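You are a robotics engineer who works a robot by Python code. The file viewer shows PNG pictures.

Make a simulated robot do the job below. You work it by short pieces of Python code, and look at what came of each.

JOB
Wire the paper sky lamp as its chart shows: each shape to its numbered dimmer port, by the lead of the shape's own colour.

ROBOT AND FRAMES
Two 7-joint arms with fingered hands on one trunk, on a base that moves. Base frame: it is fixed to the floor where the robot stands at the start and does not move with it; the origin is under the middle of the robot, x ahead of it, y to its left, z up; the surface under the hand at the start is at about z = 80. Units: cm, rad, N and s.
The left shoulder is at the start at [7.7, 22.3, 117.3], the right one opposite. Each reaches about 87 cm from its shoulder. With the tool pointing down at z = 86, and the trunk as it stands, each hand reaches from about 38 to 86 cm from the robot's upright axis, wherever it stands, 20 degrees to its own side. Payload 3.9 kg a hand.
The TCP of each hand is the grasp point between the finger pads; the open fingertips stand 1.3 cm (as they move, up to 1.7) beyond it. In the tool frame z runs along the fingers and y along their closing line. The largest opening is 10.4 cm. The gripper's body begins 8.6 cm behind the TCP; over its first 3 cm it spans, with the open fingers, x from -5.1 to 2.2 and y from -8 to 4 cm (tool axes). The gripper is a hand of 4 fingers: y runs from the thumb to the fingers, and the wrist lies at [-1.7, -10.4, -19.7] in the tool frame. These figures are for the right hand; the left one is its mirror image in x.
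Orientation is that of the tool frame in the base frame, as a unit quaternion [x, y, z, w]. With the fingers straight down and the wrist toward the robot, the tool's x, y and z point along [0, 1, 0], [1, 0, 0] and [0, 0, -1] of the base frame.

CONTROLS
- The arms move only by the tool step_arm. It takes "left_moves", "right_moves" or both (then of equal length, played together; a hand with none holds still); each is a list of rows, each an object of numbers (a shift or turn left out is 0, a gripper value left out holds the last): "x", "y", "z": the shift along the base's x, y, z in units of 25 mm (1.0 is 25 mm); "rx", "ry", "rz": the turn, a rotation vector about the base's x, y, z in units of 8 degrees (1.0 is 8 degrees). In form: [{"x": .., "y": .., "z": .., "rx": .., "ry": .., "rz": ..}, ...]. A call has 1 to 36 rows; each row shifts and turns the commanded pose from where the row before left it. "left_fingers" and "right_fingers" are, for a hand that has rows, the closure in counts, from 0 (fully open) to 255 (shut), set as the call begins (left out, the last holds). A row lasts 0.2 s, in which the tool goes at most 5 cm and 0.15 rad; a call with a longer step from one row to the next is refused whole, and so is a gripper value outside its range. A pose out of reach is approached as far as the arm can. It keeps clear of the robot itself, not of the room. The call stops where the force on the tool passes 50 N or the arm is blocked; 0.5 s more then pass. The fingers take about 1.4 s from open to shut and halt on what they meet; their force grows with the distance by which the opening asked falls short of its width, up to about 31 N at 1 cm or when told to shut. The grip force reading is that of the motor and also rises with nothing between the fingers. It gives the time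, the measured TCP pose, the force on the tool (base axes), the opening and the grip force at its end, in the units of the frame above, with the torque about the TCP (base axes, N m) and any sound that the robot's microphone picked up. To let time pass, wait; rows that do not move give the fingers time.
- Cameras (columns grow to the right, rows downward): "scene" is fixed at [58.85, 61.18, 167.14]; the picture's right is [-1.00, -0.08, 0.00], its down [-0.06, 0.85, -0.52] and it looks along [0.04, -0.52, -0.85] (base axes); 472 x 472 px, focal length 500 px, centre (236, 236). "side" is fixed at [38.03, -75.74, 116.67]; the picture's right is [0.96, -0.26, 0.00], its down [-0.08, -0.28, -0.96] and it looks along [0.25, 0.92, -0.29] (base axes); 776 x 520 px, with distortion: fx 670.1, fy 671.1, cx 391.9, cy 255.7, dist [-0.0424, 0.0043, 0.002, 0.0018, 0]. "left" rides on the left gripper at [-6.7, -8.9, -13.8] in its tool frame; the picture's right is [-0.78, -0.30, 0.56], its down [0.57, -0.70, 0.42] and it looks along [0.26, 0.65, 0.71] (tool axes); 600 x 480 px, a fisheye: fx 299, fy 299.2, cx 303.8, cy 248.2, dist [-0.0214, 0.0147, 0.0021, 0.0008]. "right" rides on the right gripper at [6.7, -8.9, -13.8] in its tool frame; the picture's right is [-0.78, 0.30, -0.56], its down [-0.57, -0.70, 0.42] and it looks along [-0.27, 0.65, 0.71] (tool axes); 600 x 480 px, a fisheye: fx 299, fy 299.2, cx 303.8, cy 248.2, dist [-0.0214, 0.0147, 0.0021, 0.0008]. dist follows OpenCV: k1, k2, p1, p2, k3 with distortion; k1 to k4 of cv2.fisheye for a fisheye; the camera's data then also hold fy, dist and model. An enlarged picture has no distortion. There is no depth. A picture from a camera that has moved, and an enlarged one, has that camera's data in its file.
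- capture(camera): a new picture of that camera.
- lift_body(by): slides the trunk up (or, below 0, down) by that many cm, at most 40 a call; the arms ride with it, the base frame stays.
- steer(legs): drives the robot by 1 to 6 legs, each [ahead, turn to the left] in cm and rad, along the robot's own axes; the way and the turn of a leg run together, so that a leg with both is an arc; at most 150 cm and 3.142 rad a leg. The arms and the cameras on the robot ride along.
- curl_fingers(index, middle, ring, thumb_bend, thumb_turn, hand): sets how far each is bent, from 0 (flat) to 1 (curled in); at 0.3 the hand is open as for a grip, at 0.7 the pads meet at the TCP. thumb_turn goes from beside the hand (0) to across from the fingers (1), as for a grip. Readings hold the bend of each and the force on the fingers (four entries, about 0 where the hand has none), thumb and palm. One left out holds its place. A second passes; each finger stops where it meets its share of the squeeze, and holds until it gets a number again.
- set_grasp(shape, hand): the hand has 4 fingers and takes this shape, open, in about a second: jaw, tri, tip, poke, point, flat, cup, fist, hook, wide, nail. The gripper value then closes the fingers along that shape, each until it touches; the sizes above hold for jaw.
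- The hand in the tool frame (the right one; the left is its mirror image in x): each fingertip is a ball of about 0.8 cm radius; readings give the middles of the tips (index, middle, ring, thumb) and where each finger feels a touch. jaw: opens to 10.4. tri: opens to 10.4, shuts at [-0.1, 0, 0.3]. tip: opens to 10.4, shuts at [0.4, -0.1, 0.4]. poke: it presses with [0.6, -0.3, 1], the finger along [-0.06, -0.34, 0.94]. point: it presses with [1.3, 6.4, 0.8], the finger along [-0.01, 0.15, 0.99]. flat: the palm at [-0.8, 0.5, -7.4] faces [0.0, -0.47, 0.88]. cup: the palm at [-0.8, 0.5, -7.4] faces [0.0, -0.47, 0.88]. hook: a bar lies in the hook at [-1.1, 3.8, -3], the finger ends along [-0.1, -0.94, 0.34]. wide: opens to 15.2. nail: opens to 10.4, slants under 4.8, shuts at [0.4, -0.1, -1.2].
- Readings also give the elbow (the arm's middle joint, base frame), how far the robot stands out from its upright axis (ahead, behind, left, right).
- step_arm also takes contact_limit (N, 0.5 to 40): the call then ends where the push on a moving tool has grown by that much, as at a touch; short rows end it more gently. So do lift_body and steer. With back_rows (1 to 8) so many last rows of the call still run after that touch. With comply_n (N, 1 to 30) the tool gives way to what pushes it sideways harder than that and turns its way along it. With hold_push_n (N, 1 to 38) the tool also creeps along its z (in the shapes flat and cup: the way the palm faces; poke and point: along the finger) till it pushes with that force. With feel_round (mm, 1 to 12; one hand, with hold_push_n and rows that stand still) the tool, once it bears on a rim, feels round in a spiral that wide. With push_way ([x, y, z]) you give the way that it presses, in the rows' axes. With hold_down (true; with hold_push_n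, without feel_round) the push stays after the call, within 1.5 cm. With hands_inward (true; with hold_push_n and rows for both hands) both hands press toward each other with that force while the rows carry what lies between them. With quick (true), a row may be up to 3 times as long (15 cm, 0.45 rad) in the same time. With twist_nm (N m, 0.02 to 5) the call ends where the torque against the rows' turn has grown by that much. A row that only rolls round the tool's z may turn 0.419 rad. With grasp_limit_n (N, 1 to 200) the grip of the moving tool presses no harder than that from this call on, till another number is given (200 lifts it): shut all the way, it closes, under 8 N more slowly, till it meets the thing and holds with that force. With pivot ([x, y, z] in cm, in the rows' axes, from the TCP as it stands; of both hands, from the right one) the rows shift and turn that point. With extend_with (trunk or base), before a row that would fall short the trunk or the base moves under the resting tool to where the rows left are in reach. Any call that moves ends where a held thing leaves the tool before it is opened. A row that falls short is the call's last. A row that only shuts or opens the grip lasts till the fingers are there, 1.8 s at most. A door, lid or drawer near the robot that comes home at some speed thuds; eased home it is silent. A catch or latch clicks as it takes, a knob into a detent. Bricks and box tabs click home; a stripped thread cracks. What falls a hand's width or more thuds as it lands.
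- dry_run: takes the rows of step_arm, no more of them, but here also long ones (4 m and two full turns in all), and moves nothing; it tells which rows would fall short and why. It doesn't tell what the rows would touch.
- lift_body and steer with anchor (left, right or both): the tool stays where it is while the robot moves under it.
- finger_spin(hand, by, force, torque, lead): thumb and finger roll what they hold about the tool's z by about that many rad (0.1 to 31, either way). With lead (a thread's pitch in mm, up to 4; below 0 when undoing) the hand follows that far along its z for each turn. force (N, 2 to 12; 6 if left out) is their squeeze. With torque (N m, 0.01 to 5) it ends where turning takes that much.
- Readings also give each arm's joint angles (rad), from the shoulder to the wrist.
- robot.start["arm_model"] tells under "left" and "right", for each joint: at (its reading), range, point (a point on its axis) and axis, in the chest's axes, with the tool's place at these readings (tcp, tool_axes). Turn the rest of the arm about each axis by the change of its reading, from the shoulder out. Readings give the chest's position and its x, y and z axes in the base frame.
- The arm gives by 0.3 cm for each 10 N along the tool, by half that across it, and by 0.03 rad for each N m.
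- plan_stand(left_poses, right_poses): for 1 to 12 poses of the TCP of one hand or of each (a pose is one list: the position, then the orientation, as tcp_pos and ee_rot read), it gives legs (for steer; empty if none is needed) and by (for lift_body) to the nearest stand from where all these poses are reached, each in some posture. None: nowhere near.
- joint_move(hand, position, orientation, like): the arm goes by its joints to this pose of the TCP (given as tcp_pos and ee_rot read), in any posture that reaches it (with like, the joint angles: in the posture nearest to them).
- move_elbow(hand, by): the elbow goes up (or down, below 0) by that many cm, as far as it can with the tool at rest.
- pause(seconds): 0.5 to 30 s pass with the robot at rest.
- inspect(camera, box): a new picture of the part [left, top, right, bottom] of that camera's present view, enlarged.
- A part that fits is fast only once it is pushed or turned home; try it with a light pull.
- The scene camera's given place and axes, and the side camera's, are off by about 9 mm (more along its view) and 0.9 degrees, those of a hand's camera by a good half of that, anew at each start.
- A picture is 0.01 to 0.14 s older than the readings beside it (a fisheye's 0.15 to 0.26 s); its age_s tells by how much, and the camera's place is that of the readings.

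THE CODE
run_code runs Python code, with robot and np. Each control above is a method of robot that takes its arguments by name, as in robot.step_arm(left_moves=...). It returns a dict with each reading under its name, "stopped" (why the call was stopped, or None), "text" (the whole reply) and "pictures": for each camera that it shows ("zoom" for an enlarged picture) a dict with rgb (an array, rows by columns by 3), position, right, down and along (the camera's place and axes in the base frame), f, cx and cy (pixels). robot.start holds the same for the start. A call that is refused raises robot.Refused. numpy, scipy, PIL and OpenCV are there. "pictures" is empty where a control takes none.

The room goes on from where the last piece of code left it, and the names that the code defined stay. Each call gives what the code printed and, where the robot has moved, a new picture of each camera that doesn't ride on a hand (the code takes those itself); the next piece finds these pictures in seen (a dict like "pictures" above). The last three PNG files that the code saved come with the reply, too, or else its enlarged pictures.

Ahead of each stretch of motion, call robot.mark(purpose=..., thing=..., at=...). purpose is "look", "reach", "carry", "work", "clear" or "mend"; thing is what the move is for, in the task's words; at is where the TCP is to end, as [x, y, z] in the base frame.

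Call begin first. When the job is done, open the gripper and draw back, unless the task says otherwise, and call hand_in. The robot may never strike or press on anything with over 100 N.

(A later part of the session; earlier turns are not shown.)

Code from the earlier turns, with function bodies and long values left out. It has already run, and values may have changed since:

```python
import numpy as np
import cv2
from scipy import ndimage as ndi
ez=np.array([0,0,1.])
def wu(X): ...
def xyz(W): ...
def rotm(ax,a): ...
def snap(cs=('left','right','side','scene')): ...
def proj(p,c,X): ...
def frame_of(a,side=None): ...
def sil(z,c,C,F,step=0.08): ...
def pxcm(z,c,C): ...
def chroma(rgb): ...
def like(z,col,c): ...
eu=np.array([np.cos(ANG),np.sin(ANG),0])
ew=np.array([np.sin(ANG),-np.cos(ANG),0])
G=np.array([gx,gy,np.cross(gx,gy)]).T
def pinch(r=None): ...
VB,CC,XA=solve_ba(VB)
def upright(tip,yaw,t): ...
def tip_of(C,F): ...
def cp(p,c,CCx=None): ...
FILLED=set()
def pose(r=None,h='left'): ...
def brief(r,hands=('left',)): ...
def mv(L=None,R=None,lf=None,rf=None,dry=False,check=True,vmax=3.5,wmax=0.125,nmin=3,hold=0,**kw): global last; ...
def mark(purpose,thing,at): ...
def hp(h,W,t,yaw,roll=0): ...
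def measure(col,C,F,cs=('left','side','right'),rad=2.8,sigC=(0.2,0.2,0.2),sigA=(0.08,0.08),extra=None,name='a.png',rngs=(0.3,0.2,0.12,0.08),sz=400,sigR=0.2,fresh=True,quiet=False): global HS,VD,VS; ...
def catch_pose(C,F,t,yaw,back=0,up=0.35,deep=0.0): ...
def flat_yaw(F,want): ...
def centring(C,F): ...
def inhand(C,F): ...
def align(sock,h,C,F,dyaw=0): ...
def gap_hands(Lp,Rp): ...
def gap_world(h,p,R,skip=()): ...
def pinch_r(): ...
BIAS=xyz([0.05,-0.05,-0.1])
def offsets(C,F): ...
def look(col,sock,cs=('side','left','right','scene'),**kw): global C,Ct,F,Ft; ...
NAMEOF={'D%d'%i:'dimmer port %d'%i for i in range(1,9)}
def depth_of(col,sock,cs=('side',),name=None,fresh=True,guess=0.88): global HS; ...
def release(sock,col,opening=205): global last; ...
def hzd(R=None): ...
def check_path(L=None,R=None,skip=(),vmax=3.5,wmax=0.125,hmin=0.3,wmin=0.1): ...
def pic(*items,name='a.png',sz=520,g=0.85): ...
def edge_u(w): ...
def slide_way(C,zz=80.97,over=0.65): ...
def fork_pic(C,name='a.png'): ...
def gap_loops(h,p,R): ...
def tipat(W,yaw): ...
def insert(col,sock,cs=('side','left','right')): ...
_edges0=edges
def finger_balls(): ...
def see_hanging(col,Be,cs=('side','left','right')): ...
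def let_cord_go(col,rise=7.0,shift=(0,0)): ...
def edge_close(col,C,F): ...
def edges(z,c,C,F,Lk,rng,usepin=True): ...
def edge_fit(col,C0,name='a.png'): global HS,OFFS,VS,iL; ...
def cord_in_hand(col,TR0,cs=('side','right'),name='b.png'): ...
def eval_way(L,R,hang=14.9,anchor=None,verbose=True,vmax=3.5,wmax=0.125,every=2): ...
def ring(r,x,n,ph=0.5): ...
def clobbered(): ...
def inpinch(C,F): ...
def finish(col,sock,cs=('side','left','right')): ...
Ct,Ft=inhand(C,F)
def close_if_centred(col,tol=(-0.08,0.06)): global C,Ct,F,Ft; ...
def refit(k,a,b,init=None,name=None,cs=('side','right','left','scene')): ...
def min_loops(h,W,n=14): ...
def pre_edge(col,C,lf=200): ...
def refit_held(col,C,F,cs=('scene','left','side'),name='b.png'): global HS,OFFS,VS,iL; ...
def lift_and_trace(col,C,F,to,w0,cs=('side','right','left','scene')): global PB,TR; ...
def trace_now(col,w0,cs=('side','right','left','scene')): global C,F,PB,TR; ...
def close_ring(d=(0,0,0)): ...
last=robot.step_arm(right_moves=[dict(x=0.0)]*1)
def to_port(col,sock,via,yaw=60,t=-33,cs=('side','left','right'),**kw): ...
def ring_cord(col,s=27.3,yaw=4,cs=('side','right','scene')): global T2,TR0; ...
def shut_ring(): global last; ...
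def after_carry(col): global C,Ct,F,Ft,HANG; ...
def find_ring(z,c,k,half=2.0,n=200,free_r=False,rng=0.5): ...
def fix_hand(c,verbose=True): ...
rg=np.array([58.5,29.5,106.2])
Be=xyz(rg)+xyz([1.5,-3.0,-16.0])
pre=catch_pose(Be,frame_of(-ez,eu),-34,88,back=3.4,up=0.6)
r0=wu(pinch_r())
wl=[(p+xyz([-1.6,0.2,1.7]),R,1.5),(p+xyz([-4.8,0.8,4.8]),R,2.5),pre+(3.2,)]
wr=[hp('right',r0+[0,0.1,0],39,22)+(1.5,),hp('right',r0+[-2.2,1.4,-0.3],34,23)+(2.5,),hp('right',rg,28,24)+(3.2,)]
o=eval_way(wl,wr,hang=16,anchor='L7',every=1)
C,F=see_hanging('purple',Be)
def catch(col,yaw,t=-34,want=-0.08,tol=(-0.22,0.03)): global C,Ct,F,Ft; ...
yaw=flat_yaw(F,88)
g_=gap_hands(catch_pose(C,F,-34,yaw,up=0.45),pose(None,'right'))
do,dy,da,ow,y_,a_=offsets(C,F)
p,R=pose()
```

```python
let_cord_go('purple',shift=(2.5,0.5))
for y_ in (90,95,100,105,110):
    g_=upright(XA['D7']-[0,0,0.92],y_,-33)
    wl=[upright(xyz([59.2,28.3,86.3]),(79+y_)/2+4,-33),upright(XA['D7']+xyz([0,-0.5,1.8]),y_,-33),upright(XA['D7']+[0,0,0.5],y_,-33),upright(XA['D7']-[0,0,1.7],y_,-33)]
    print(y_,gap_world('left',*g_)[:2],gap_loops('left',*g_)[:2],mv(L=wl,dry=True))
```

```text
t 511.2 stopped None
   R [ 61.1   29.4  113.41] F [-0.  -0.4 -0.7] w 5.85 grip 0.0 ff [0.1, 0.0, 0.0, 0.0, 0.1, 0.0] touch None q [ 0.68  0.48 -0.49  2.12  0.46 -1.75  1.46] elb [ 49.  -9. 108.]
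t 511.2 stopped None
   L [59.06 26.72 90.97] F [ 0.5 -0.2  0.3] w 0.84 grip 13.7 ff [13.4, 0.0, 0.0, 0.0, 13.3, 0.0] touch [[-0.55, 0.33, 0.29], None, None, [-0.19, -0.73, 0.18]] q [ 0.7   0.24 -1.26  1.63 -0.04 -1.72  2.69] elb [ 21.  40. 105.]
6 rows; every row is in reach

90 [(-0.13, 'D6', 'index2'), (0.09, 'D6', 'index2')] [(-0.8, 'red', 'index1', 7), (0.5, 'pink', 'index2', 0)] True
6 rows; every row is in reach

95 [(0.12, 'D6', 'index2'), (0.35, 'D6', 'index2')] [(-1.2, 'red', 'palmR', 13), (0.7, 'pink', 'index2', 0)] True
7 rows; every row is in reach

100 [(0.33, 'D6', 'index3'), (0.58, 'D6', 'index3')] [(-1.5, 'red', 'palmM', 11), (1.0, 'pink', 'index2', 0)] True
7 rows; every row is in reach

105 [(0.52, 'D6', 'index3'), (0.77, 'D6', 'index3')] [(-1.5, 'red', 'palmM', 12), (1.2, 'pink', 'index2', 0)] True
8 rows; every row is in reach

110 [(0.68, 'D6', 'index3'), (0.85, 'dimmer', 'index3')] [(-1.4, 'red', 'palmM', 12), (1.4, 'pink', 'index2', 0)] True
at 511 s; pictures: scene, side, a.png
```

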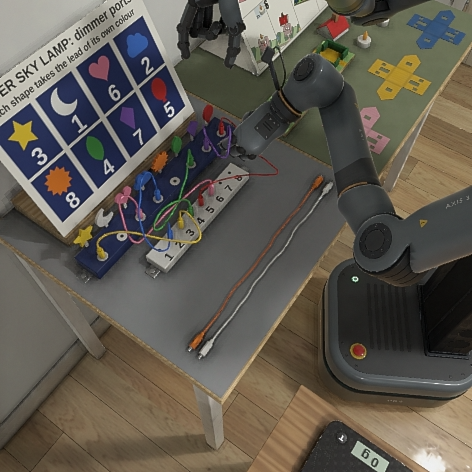

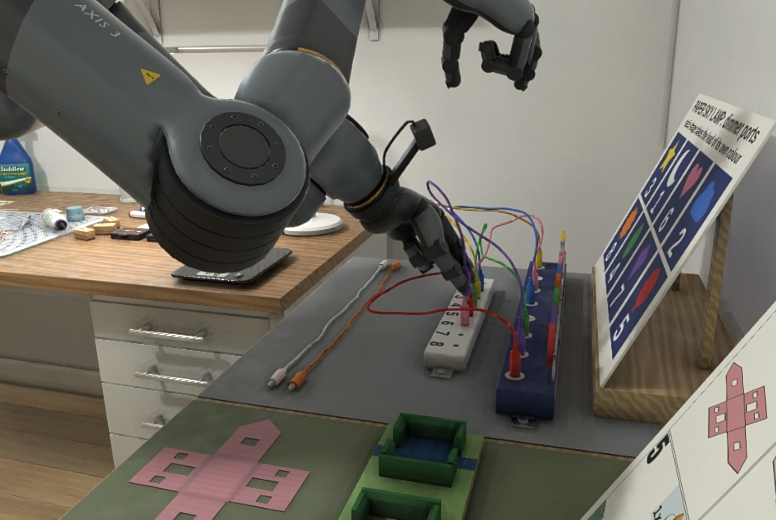

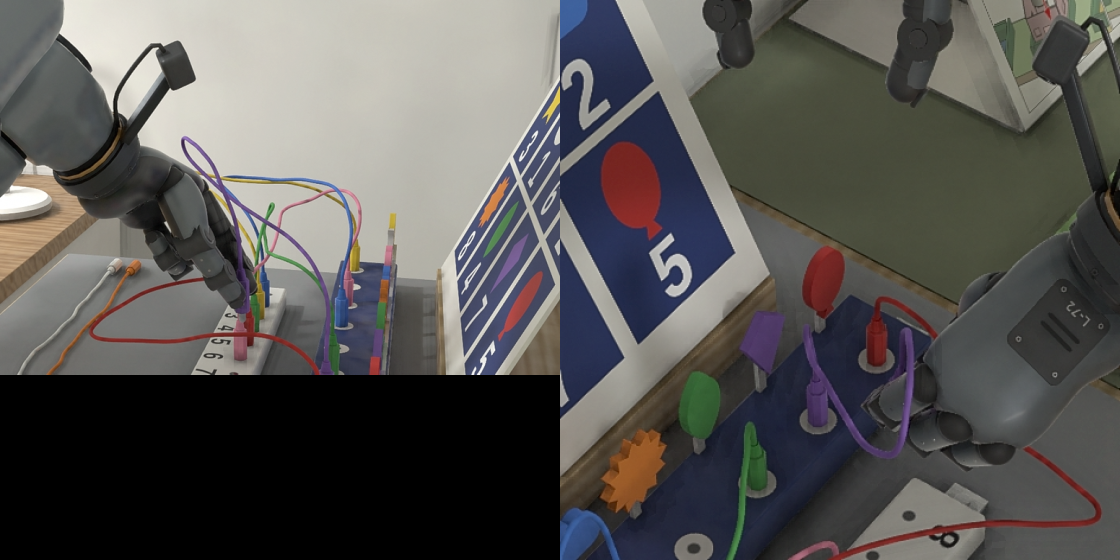

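```python
y_=105
wl=[upright(xyz([59.2,28.0,86.2]),96,-33),upright(XA['D7']+xyz([0,-0.6,1.7]),y_,-33),upright(XA['D7']+[0,0,0.5],y_,-33)]
assert check_path(L=wl)
mark('carry','purple plug to dimmer port 7',wl[-1][0])
mv(L=wl,vmax=2.4,hold=2,contact_limit=3.0)
look('purple','D7',cs=('side','left','right'),rngs=(0.4,0.3,0.2,0.12,0.08),sz=450); print(np.round(inpinch(C,F),2))
pic(('side',XA['D7']+xyz([-1,0,6]),12),('scene',XA['D7']+xyz([-1,0,4]),10),name='b.png',sz=560)
```

```text
gaps: hands (7.2, 'cam', 'ring2', 6) {'left': (0.74, 'D6', 'index3', 13)} of 14
t 514.5 stopped None
   L [58.05 30.64 85.45] F [-0.4 -0.   0.2] w 0.48 grip 13.8 ff [13.0, 0.0, 0.0, 0.1, 12.9, 0.0] touch [[-0.58, 0.28, 0.4], None, None, [0.02, -0.68, 0.24]] q [ 0.63  0.09 -1.15  1.36 -0.03 -1.8   2.97] elb [ 20.  35. 104.]
plug [58.515 30.642 84.825] axis [-0.004  0.055 -0.998] [('side', 24, 0.009, 0.01), ('left', 31, 0.012, 0.04), ('right', 26, 0.012, 0.02)]
   plug from pinch: outward -0.18, toward index -0.02, down 0.46; skew 7.3 tilt 54.9 | bias [ 0.13 -0.07 -0.06]
   tip - socket [-0.09  0.19  0.41] off square to the pads 4.1
[-0.17 -0.05  0.48]
at 515 s; pictures: scene, side, a.png, b.png
```

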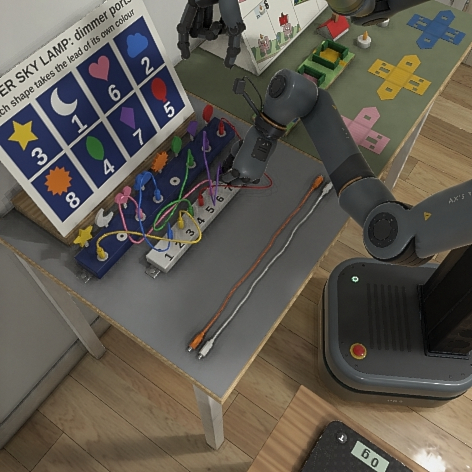

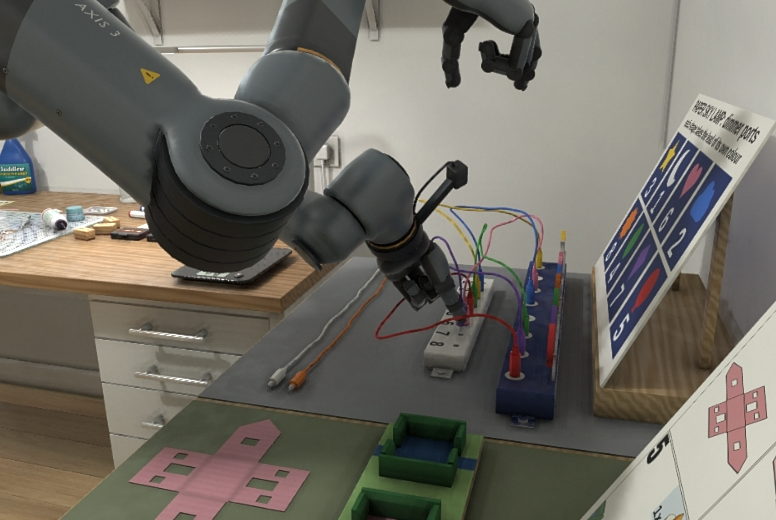

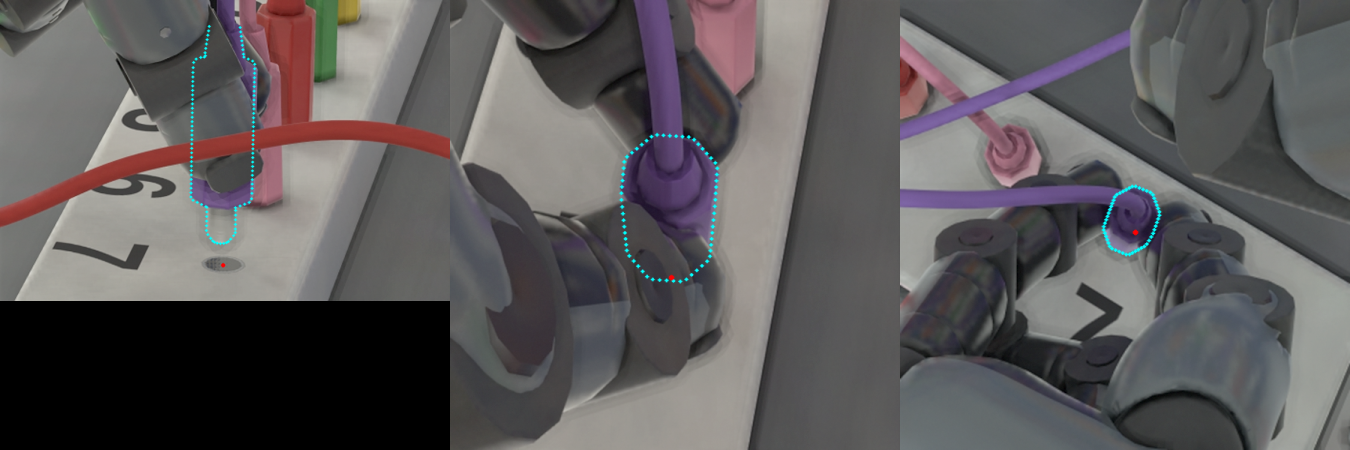

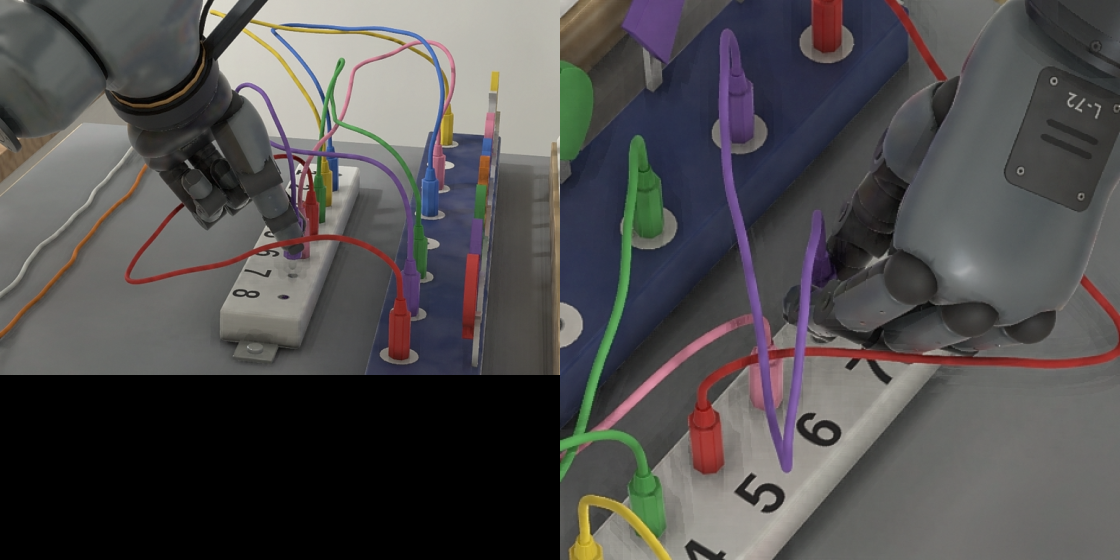

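```python
C,F=measure('purple',C,frame_of(-ez,F[:,1]),cs=('side','left','right','scene'),sigR=0.1,sigA=(.025,.025),extra=XA['D7']); Ct,Ft=inhand(C,F); centring(C,F)
T=np.array(last['left_fingertips']); l=T[0]-T[3]; print(wu(tip_of(C,F)-XA['D7']).round(2),np.degrees(np.arcsin(Ft[:,0]@l/np.linalg.norm(l))),T)
pic(('scene',C,2.8),('right',C,2.8),('left',C,2.8),name='b.png',sz=450,g=0.6)
print(gap_world('left',*align('D7',-0.92,C,F)),mv(L=[align('D7',0.15,C,F),align('D7',-1.7,C,F)],dry=True))
```

```text
plug [58.531 30.654 84.829] axis [-0.005  0.059 -0.998] [('side', 23, 0.007, 0.01), ('left', 30, 0.01, 0.03), ('right', 29, 0.011, 0.03), ('scene', 17, 0.016, 0.03)]
   plug from pinch: outward -0.16, toward index -0.02, down 0.45; skew 7.6 tilt 54.8 | bias [ 0.12 -0.06 -0.07]
[-0.07  0.21  0.41] 4.2878308761312915 [[-0.71  0.7   0.46]
 [ 1.06 -0.25 -5.7 ]
 [ 3.03 -0.53 -6.46]
 [ 0.31 -1.18  0.19]]
4 rows; every row is in reach

[(0.37, 'D6', 'index3'), (0.62, 'D6', 'index3'), (0.88, 'dimmer', 'index3')] True
at 515 s; pictures: scene, side, a.png, b.png
```

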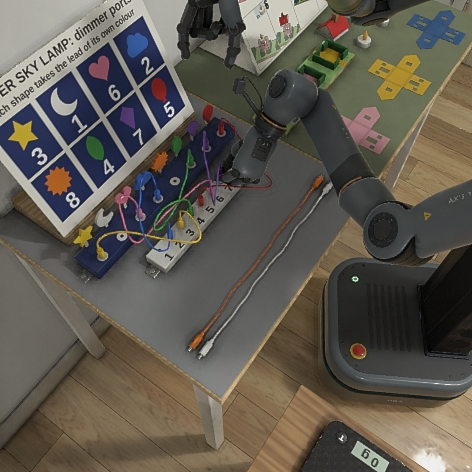

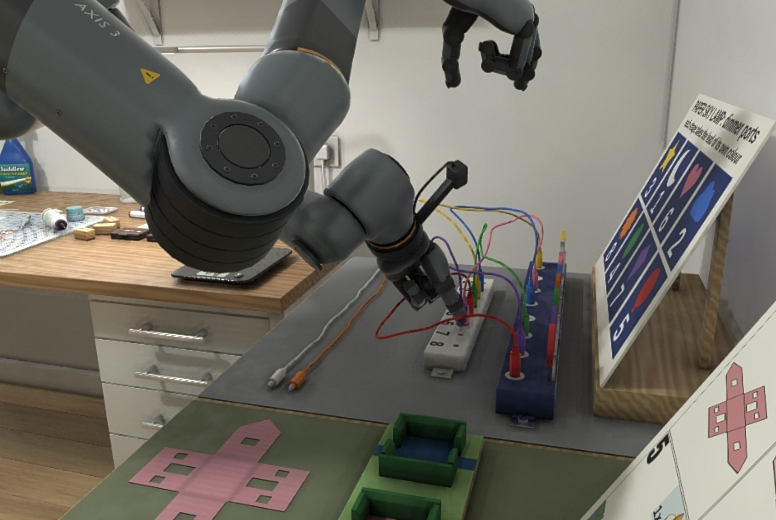

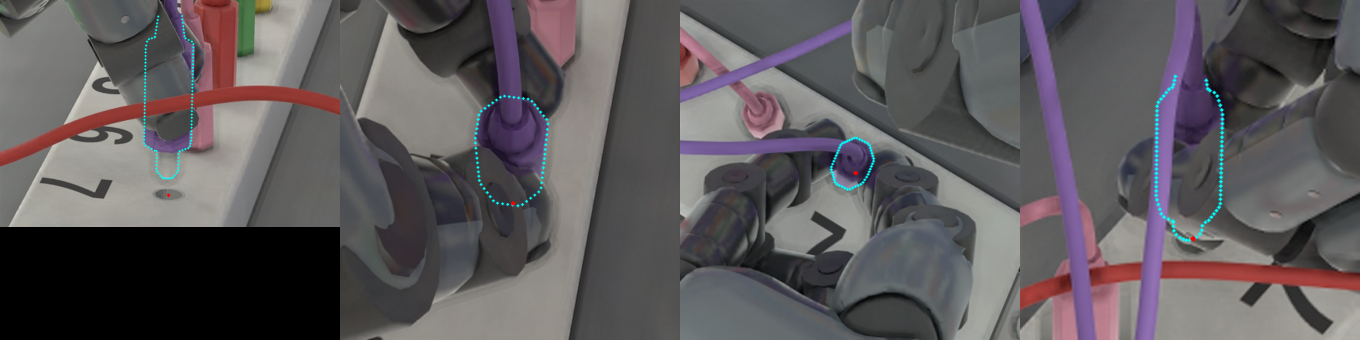

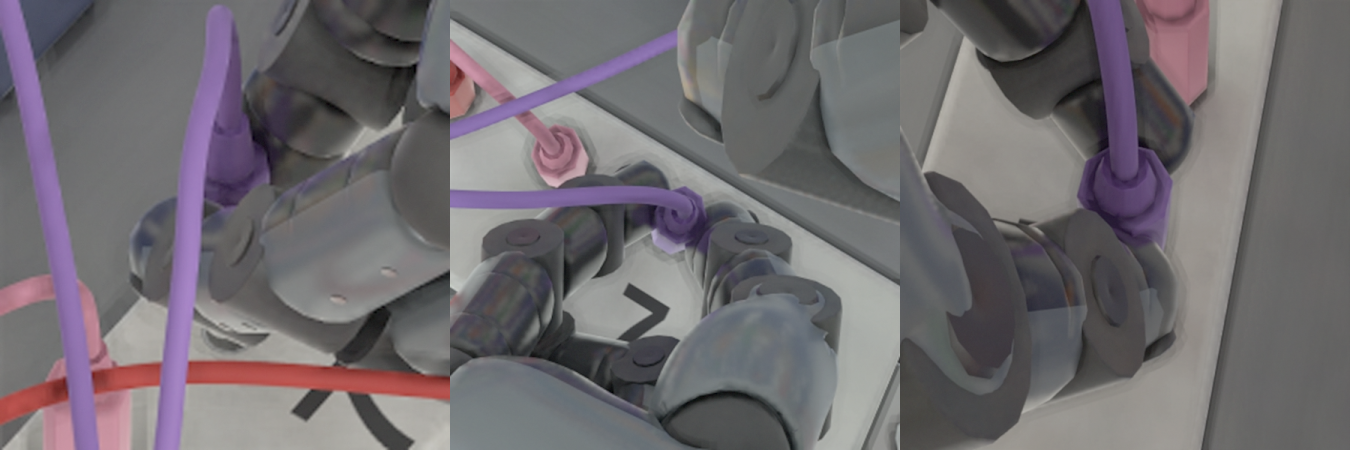

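```python
insert('purple','D7')
```

```text
t 516.1 stopped None
   L [58.06 30.57 84.9 ] F [0.1 0.  2.7] w 0.48 grip 14.2 ff [13.6, 0.0, 0.1, 0.0, 13.5, 0.1] touch [[-0.53, 0.26, 0.35], None, None, [0.01, -0.67, 0.27]] q [ 0.61  0.09 -1.12  1.37 -0.   -1.77  2.97] elb [ 20.  36. 103.]
plug [58.584 30.558 84.254] axis [ 0.001  0.019 -1.   ] [('side', 36, 0.009, 0.01), ('left', 31, 0.008, 0.03), ('right', 26, 0.008, 0.01)]
   plug from pinch: outward -0.17, toward index -0.01, down 0.44; skew 8.6 tilt 55.1 | bias [ 0.18 -0.06 -0.1 ]
   tip - socket [-0.01  0.03 -0.17] off square to the pads 5.4
   in the pinch [-0.16 -0.02  0.46]
t 517.7 stopped None
   L [58.01 30.62 83.87] F [ 1.3  1.  13.5] w 0.43 grip 18.2 ff [20.1, 0.0, 0.1, 0.0, 18.4, 0.0] touch [[-0.41, 0.29, 0.34], None, None, [0.02, -0.74, 0.27]] q [ 0.6   0.09 -1.13  1.34 -0.02 -1.74  2.98] elb [ 20.  35. 103.]
   > heard: snap
snap True depth 0.95
at 518 s; pictures: scene, side, a.png, b.png
```

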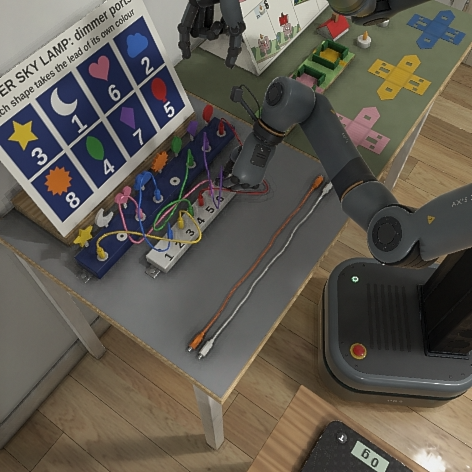

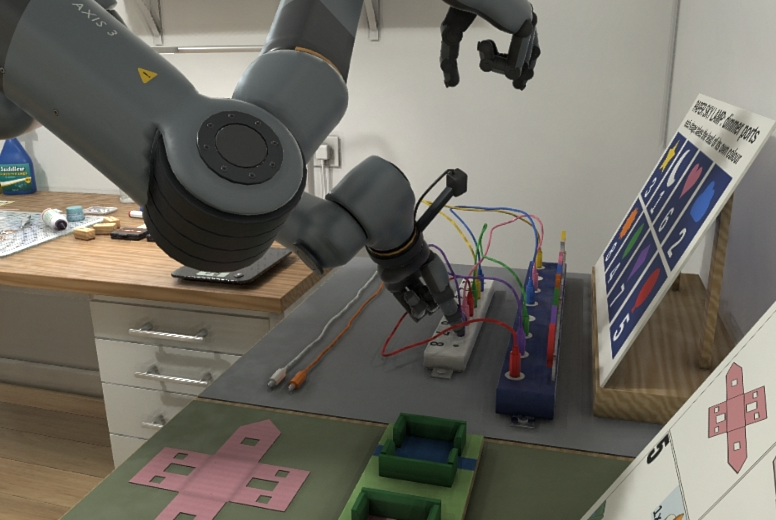

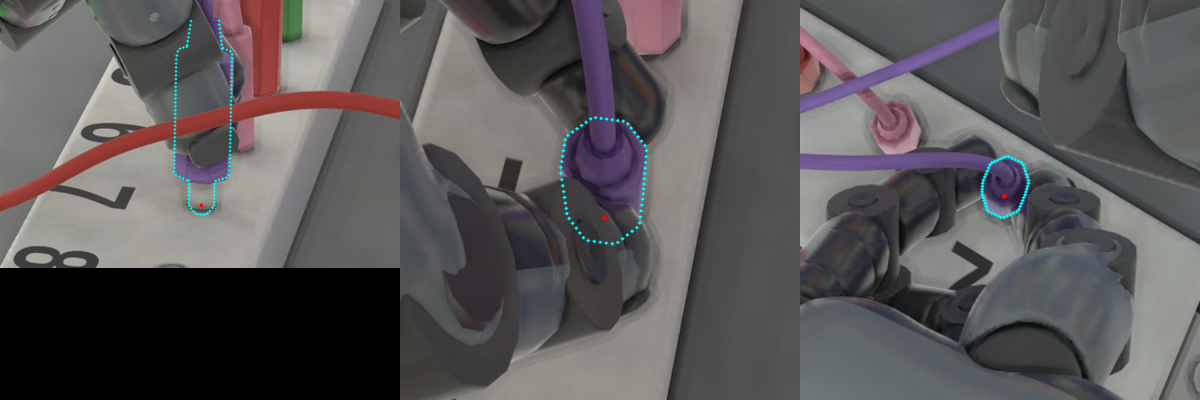

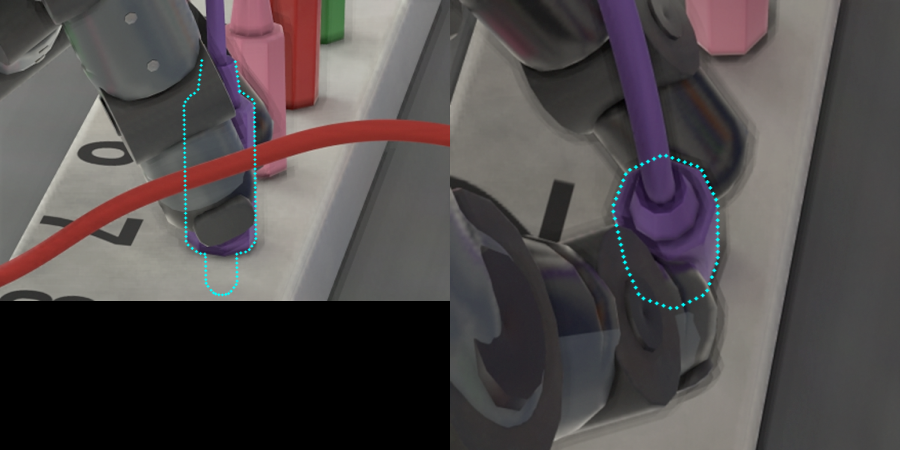

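```python
FILLED.add('D7')
def release(sock,col,opening=205,side=0.0):
    """unload the push, then open; side = shift toward the thumb"""
    global last
    f=last.get('left_mean force',last['left_wrist_force'])[2]; up=max(0,f/14+0.05)
    p,R=pose(); mark('clear',col+' plug in '+NAMEOF[sock],p); y=R@G[:,1]*[1,1,0]; d=(-side*y+[0,0,up])/5
    row=dict(x=float(d[0]),y=float(d[1]),z=float(d[2]))
    last=robot.step_arm(left_moves=[row,row,dict(x=0.0)],left_fingers=opening); brief(last)
release('D7','purple',opening=211,side=0.25)
p,R=pose(); R2=rotm(ez,np.radians(10))@R; R3=rotm(ez,np.radians(18))@R
print(wu(R[:,2]),wu(R2[:,2]),hzd())
wl=[(p-1.7*hzd()+xyz([0,-0.4,1.0]),R),(p-2.4*hzd()+xyz([0,-1.3,4.5]),R2),(p-4*hzd()+xyz([0,-1.5,8.0]),R3)]
assert check_path(L=wl,skip=('D7',))
mark('clear','purple plug in dimmer port 7',wl[-1][0])
mv(L=wl,vmax=2.2,hold=1,contact_limit=2.5)
print(depth_of('purple','D7',cs=('side','left')),depth_of('purple','L7',cs=('side','left')),depth_of('pink','D6',cs=('side','left')))
snap(); pic(('side',xyz([58,32,89]),14),('scene',xyz([58,32,89]),17),name='a.png',sz=600)
```

```text
t 518.8 stopped None
   L [58.09 30.36 84.35] F [-0.2  0.3 -0.2] w 1.81 grip 0.0 ff [0.1, 0.0, 0.0, 0.0, 0.0, 0.0] touch None q [ 0.62  0.09 -1.14  1.35  0.01 -1.76  2.99] elb [ 20.  35. 104.]
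[ 0.561  0.079 -0.824] [ 0.539  0.176 -0.824] [ 0.965 -0.262  0.   ]
   gaps: hands (4.4, 'cam', 'ring2', 11) {'left': (0.84, 'D6', 'index3', 0)} of 12
7 rows; left hand would fall short: row 5, 6, 7 (row 5: the arm would meet the robot's body; short by 0.6 cm and 0.017 rad; another posture of the arm reaches the last pose; with extend_with the robot looks for a place from which the rows are in reach)

Traceback (most recent call last):
  File "code261", line 15, in <module>
    mv(L=wl,vmax=2.2,hold=1,contact_limit=2.5)
    ~~^^^^^^^^^^^^^^^^^^^^^^^^^^^^^^^^^^^^^^^^
  File "code48", line 49, in mv
    if not ok: raise RuntimeError('not in reach')
               ^^^^^^^^^^^^^^^^^^^^^^^^^^^^^^^^^^
RuntimeError: not in reach
at 519 s; pictures: scene, side
```

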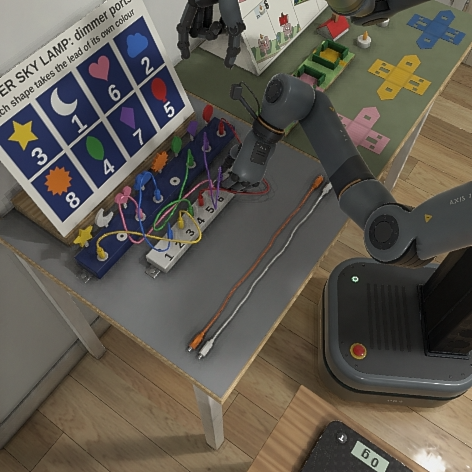

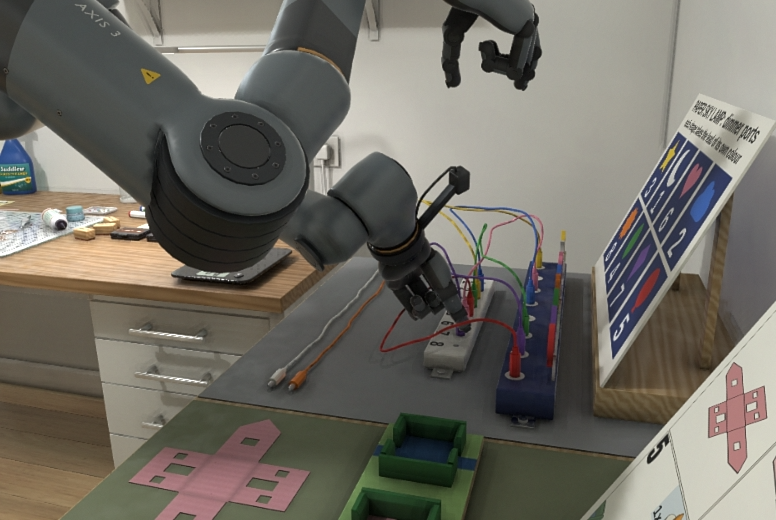

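```python
pr,Rr=pose(None,'right')
print('R up',mv(L=wl,R=[(pr+xyz([1,0,5]),Rr)],dry=True))
for a1,a2,du in ((0,0,-1.5),(5,10,-1.0),(10,18,0.5),(12,25,0)):
    w2=[(p-1.7*hzd()+xyz([0,-0.4,1.0]),R),(p-2.4*hzd()+xyz([0,min(du,-0.8),4.5]),rotm(ez,np.radians(a1))@R),(p-4*hzd()+xyz([0,du,8.0]),rotm(ez,np.radians(a2))@R)]
    print(a1,a2,du,mv(L=w2,dry=True))
```

```text
6 rows; left hand would fall short: row 5, 6 (row 5: the arm would meet the robot's body; short by 1.7 cm and 0.052 rad; another posture of the arm reaches the last pose; with extend_with the robot looks for a place from which the rows are in reach)

R up False
5 rows; every row is in reach

0 0 -1.5 True
5 rows; left hand would fall short: row 5 (row 5: the arm would meet the robot's body; short by 0.6 cm and 0.017 rad; the last pose is in reach with the trunk moved by 5.0 cm; with extend_with the robot looks for a place from which the rows are in reach)

5 10 -1.0 False
6 rows; left hand would fall short: row 5, 6 (row 5: the arm would meet the robot's body; short by 1.4 cm and 0.052 rad; another posture of the arm reaches the last pose; with extend_with the robot looks for a place from which the rows are in reach)

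10 18 0.5 False
7 rows; left hand would fall short: row 5, 6, 7 (row 5: the arm would meet the robot's body; short by 1.1 cm and 0.07 rad; another posture of the arm reaches the last pose; with extend_with the robot looks for a place from which the rows are in reach)

12 25 0 False
at 519 s; pictures: scene, side
```

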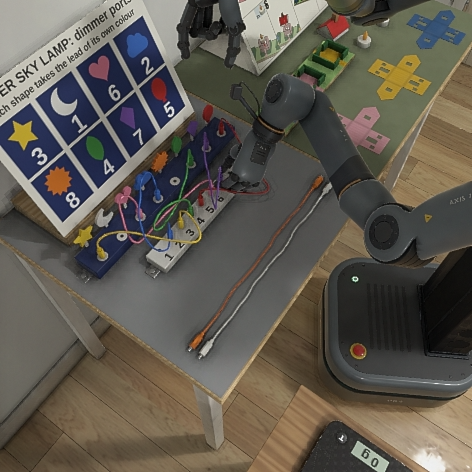

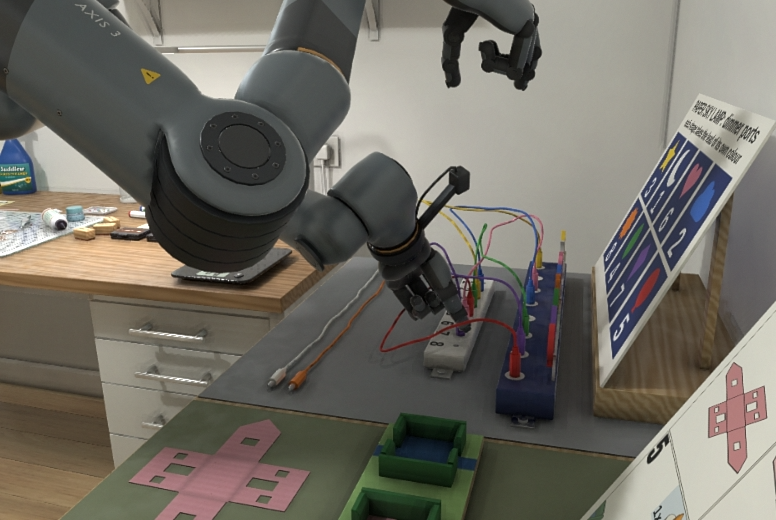

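```python
m_=wu(pinch()); print(m_)
wl=[(p-1.7*hzd()+xyz([0,-0.4,1.0]),R),hp('left',m_+[-2.4,-0.6,4.3],-29,100),hp('left',m_+[-4.5,-0.3,8.0],-18,86)]
assert check_path(L=wl,skip=('D7',))
mark('clear','purple plug in dimmer port 7',wl[-1][0])
mv(L=wl,vmax=2.2,hold=1,contact_limit=2.5)
print(depth_of('purple','D7',cs=('side','left')),depth_of('purple','L7',cs=('side','left')),depth_of('pink','D6',cs=('side','left')))
snap(); pic(('side',xyz([58,32,89]),14),('scene',xyz([58,32,89]),17),name='a.png',sz=600)
Cw,Fw=measure('white',XA['whiteA'],frame_of(eu),cs=('side','scene'),sigC=(.3,.3,.02),sigA=(0.02,0.1),name='b.png')
```

```text
[58.613 30.57  84.255]
   gaps: hands (5.4, 'cam', 'ring2', 13) {'left': (0.88, 'D6', 'index3', 0)} of 14
t 523.3 stopped None
   L [53.52 30.4  92.46] F [-0.3 -0.3  0.3] w 1.91 grip 0.1 ff [0.0, 0.0, 0.0, 0.0, 0.0, 0.0] touch None q [ 0.46  0.02 -0.92  1.62 -0.3  -2.01  2.23] elb [ 17.  33. 101.]
0.93 0.93 0.92
plug [39.564 61.468 80.482] axis [ 0.01   1.    -0.014] [('side', 15, 0.004, 0.01), ('scene', 124, 0.003, 0.01)]
at 523 s; pictures: scene, side, a.png, b.png
```

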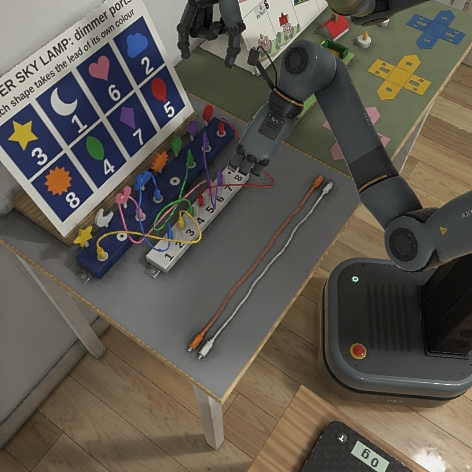

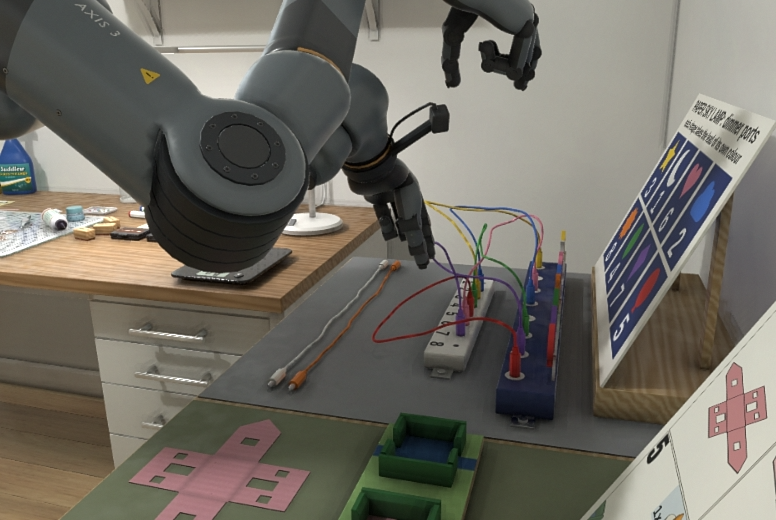

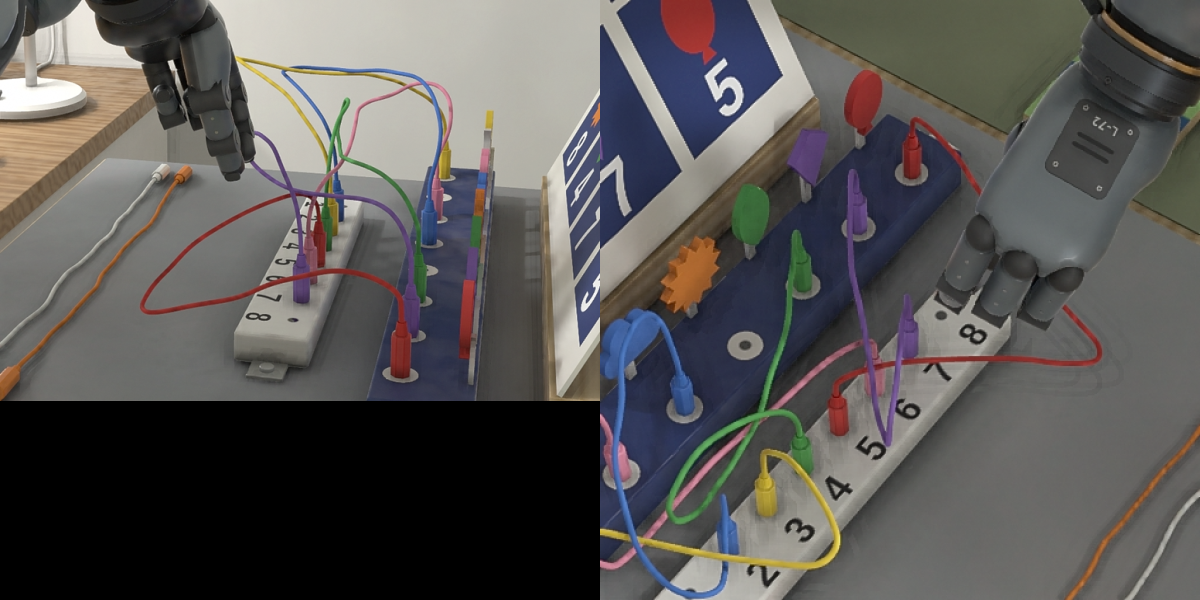

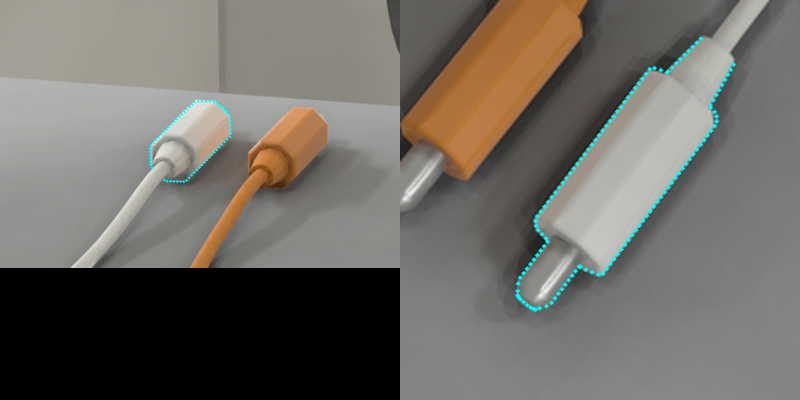

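```python
WHITE=[False]
_like0=like; _edges_col=_edges0
def like(z,col,c):
    WHITE[0]=(col=='white'); return _like0(z,col,c)
def visible(z,c,C,F,M):
    o,_=cp(z,c); X=C+M@F.T; d=X-o; L=np.linalg.norm(d,axis=1); d/=L[:,None]; B=finger_balls()
    v=B[None,:,:3]-o; t=(v*d[:,None]).sum(2); dist=np.linalg.norm(v-t[...,None]*d[:,None],axis=2)
    hid=((dist<B[None,:,3]+0.12)&(t<L[:,None]+0.25)).any(1)
    if C[2]<80.45:
        ow_=wu(o); Xw=wu(X); ue=edge_u(wu(C)[0])
        if ow_[1]<ue: k=(ue-ow_[1])/(Xw[:,1]-ow_[1]); hid|=(Xw[:,1]>ue)&(ow_[2]+k*(Xw[:,2]-ow_[2])<80.1)
    return ~hid
def wprep(z):
    if '_w' not in z:
        im=cv2.GaussianBlur(z['rgb'].astype(np.float32),(0,0),1.2); z['_w']=(np.log(im+8),np.linalg.norm(chroma(im),axis=2),im.mean(2))
    return z['_w']
def wscore(z,q,N,sc):
    """edge strength at picture points q with outward normals N, for a white thing"""
    Lg,Ch,Lu=wprep(z); dl=max(1.5,0.035*sc); S=lambda I,o:ndi.map_coordinates(I,[q[...,1]+N[...,1]*o,q[...,0]+N[...,0]*o],order=1,mode='nearest')
    g=np.sqrt(sum((S(Lg[...,k],-dl)-S(Lg[...,k],dl))**2 for k in range(3))/3)
    inside=(S(Ch,-2.2*dl)<0.13)*np.clip((S(Lu,-2.2*dl)-50)/25,0,1)
    return g*inside
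def wmatch(z,c,C,F,rng,usepin=True,step=0.025):
    M,N,K=sil(z,c,C,F); ok=visible(z,c,C,F,M); M,N,K=M[ok],N[ok],K[ok]; sc=pxcm(z,c,C)
    if len(M)<8: return M,N,K,None,np.zeros(2),sc,0
    uv=proj(z,c,C+M@F.T); g1=np.arange(-rng,rng+1e-6,step); D=np.stack(np.meshgrid(g1,g1),-1).reshape(-1,2)
    g=wscore(z,uv[None]+D[:,None]*sc,np.broadcast_to(N,(len(D),)+N.shape),sc); s=np.tanh(g/0.09).mean(1)-0.03*(np.linalg.norm(D,axis=1)/max(rng,0.2))**2
    return M,N,K,uv,D[s.argmax()],sc,float(s.max())
def _edges0(z,c,C,F,Lk,rng,usepin=True):
    if not WHITE[0]: return _edges_col(z,c,C,F,Lk,rng,usepin)
    M,N,K,uv,d,sc,_=wmatch(z,c,C,F,rng if rng>0.13 else 0.03)
    if uv is None: return M[:0],N[:0],np.zeros((0,2)),sc
    uv=uv+d*sc; s=np.linspace(-0.09,0.09,25)*sc; q=uv[:,None]+N[:,None]*s[None,:,None]
    g=wscore(z,q,np.broadcast_to(N[:,None],q.shape),sc); gw=g*np.exp(-0.5*(s/(0.07*sc))**2); j=gw.argmax(1); i=np.arange(len(j))
    w=np.clip(g-0.6*g[i,j][:,None],0,None)*(np.abs(s[None]-s[j][:,None])<0.06*sc); sj=(w*s).sum(1)/np.maximum(w.sum(1),1e-9)
    H,W=Lk.shape; ok=(g[i,j]>0.04)&(j>1)&(j<23)&(uv[:,0]>2)&(uv[:,0]<W-3)&(uv[:,1]>2)&(uv[:,1]<H-3)
    if not usepin: ok&=K<2
    return M[ok],N[ok],(uv+N*sj[:,None])[ok],sc
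Cw,Fw=measure('white',XA['whiteA']+xyz([0.2,-0.25,0]),frame_of(eu),cs=('side','scene'),sigC=(.3,.3,.02),sigA=(0.02,0.1),name='b.png',rngs=(0.45,0.3,0.2,0.12,0.08))
_=measure('white',XA['whiteB']+xyz([0.1,0.2,0]),frame_of(-eu),cs=('side','scene','left'),sigC=(.3,.3,.02),sigA=(0.02,0.1),name='a.png',rngs=(0.45,0.3,0.2,0.12,0.08))
```

```text
plug [39.563 61.479 80.488] axis [0.004 1.    0.   ] [('side', 69, 0.003, 0.0), ('scene', 124, 0.003, 0.0)]
plug [39.34  16.938 80.492] axis [-0.003 -1.     0.001] [('side', 83, 0.003, 0.0), ('scene', 105, 0.004, 0.01)]
at 523 s; pictures: b.png, a.png
```

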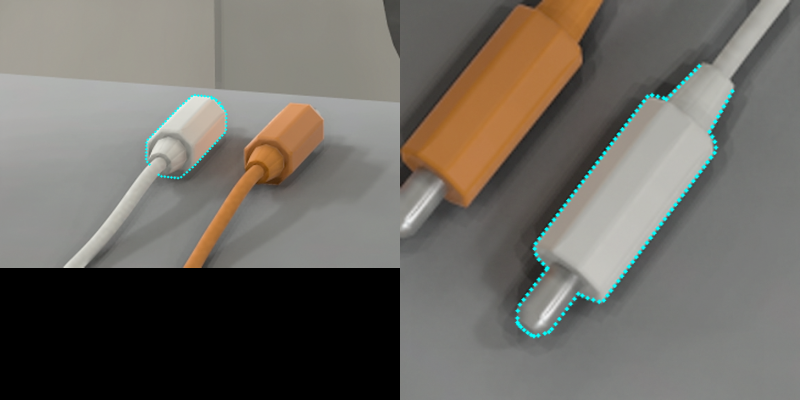

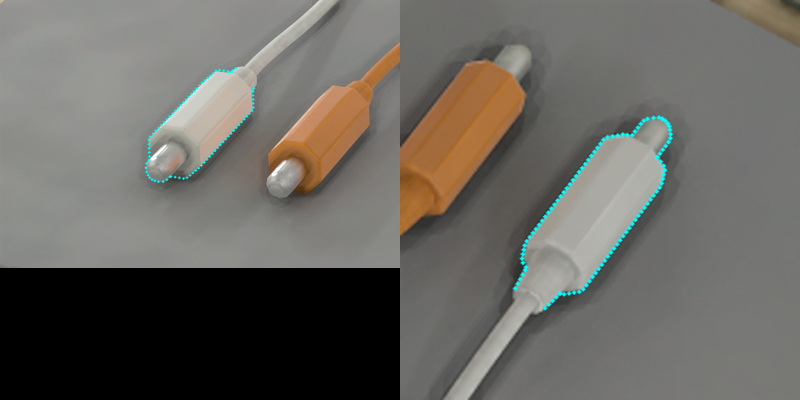

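```python
snap(); fix_hand('left',False); fix_hand('right',False)
refit('purple','D7','L7',[[58,31.5,89],[55,36,92],[54,38,92],[57,35,89.5],[61,31,89],[65,26.5,89]],name='a.png')
refit('red','D5','L8'); 
appr,endp=slide_way(Cw-0.08*ew)
wl=[hp('left',[46.5,33,92],-12,66),hp('left',[41,45,87.5],4,40)]+appr[:2]
assert check_path(L=wl); print(min_loops('left',wl))
assert min_loops('left',wl)[0]>0
mark('reach','white lead, left plug',appr[-1][0])
mv(L=wl,lf=255,grasp_limit_n=3.0,hold=2); print(last['left_fingertips'])
fork_pic(Cw,'b.png')
```

```text
purple [[58.6, 30.5, 85.4], [57.9, 31.4, 89.1], [56.2, 33.8, 91.7], [54.2, 37.1, 92.2], [52.7, 40.4, 91.0], [53.8, 39.6, 88.2], [56.5, 36.8, 88.1], [59.3, 34.1, 88.9], [62.0, 31.4, 89.8], [64.5, 28.3, 89.7], [66.3, 25.6, 87.4]]
red [[58.7, 37.5, 85.3], [57.2, 36.3, 88.2], [54.6, 33.4, 87.8], [52.0, 30.7, 86.5], [49.8, 27.8, 84.9], [50.3, 24.3, 85.6], [52.9, 23.9, 88.6], [56.2, 23.3, 90.8], [59.8, 21.9, 89.9], [63.2, 20.6, 88.7], [66.4, 19.6, 86.7]]
   gaps: hands (5.7, 'cam', 'ring2', 0) {'left': (0.52, 'table', 'thumb3', 33)} of 34
(2.5, 'purple', 'index3', 8, 0)
t 527.1 stopped None
   L [39.38 58.18 81.97] F [-0.1  0.5  0. ] w 0.01 grip 3.4 ff [0.0, 0.0, 0.0, 0.1, 0.0, 0.1] touch None q [ 0.28  1.01 -1.08  1.81 -0.33 -1.12  1.19] elb [ -1.  52. 110.]
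[[-0.72, 0.47, 0.38], [1.13, -0.38, -5.19], [3.0, -0.62, -5.91], [-0.01, -0.65, 0.21]]
   fork [39.55 58.14 81.36]
at 527 s; pictures: scene, side, a.png, b.png
```

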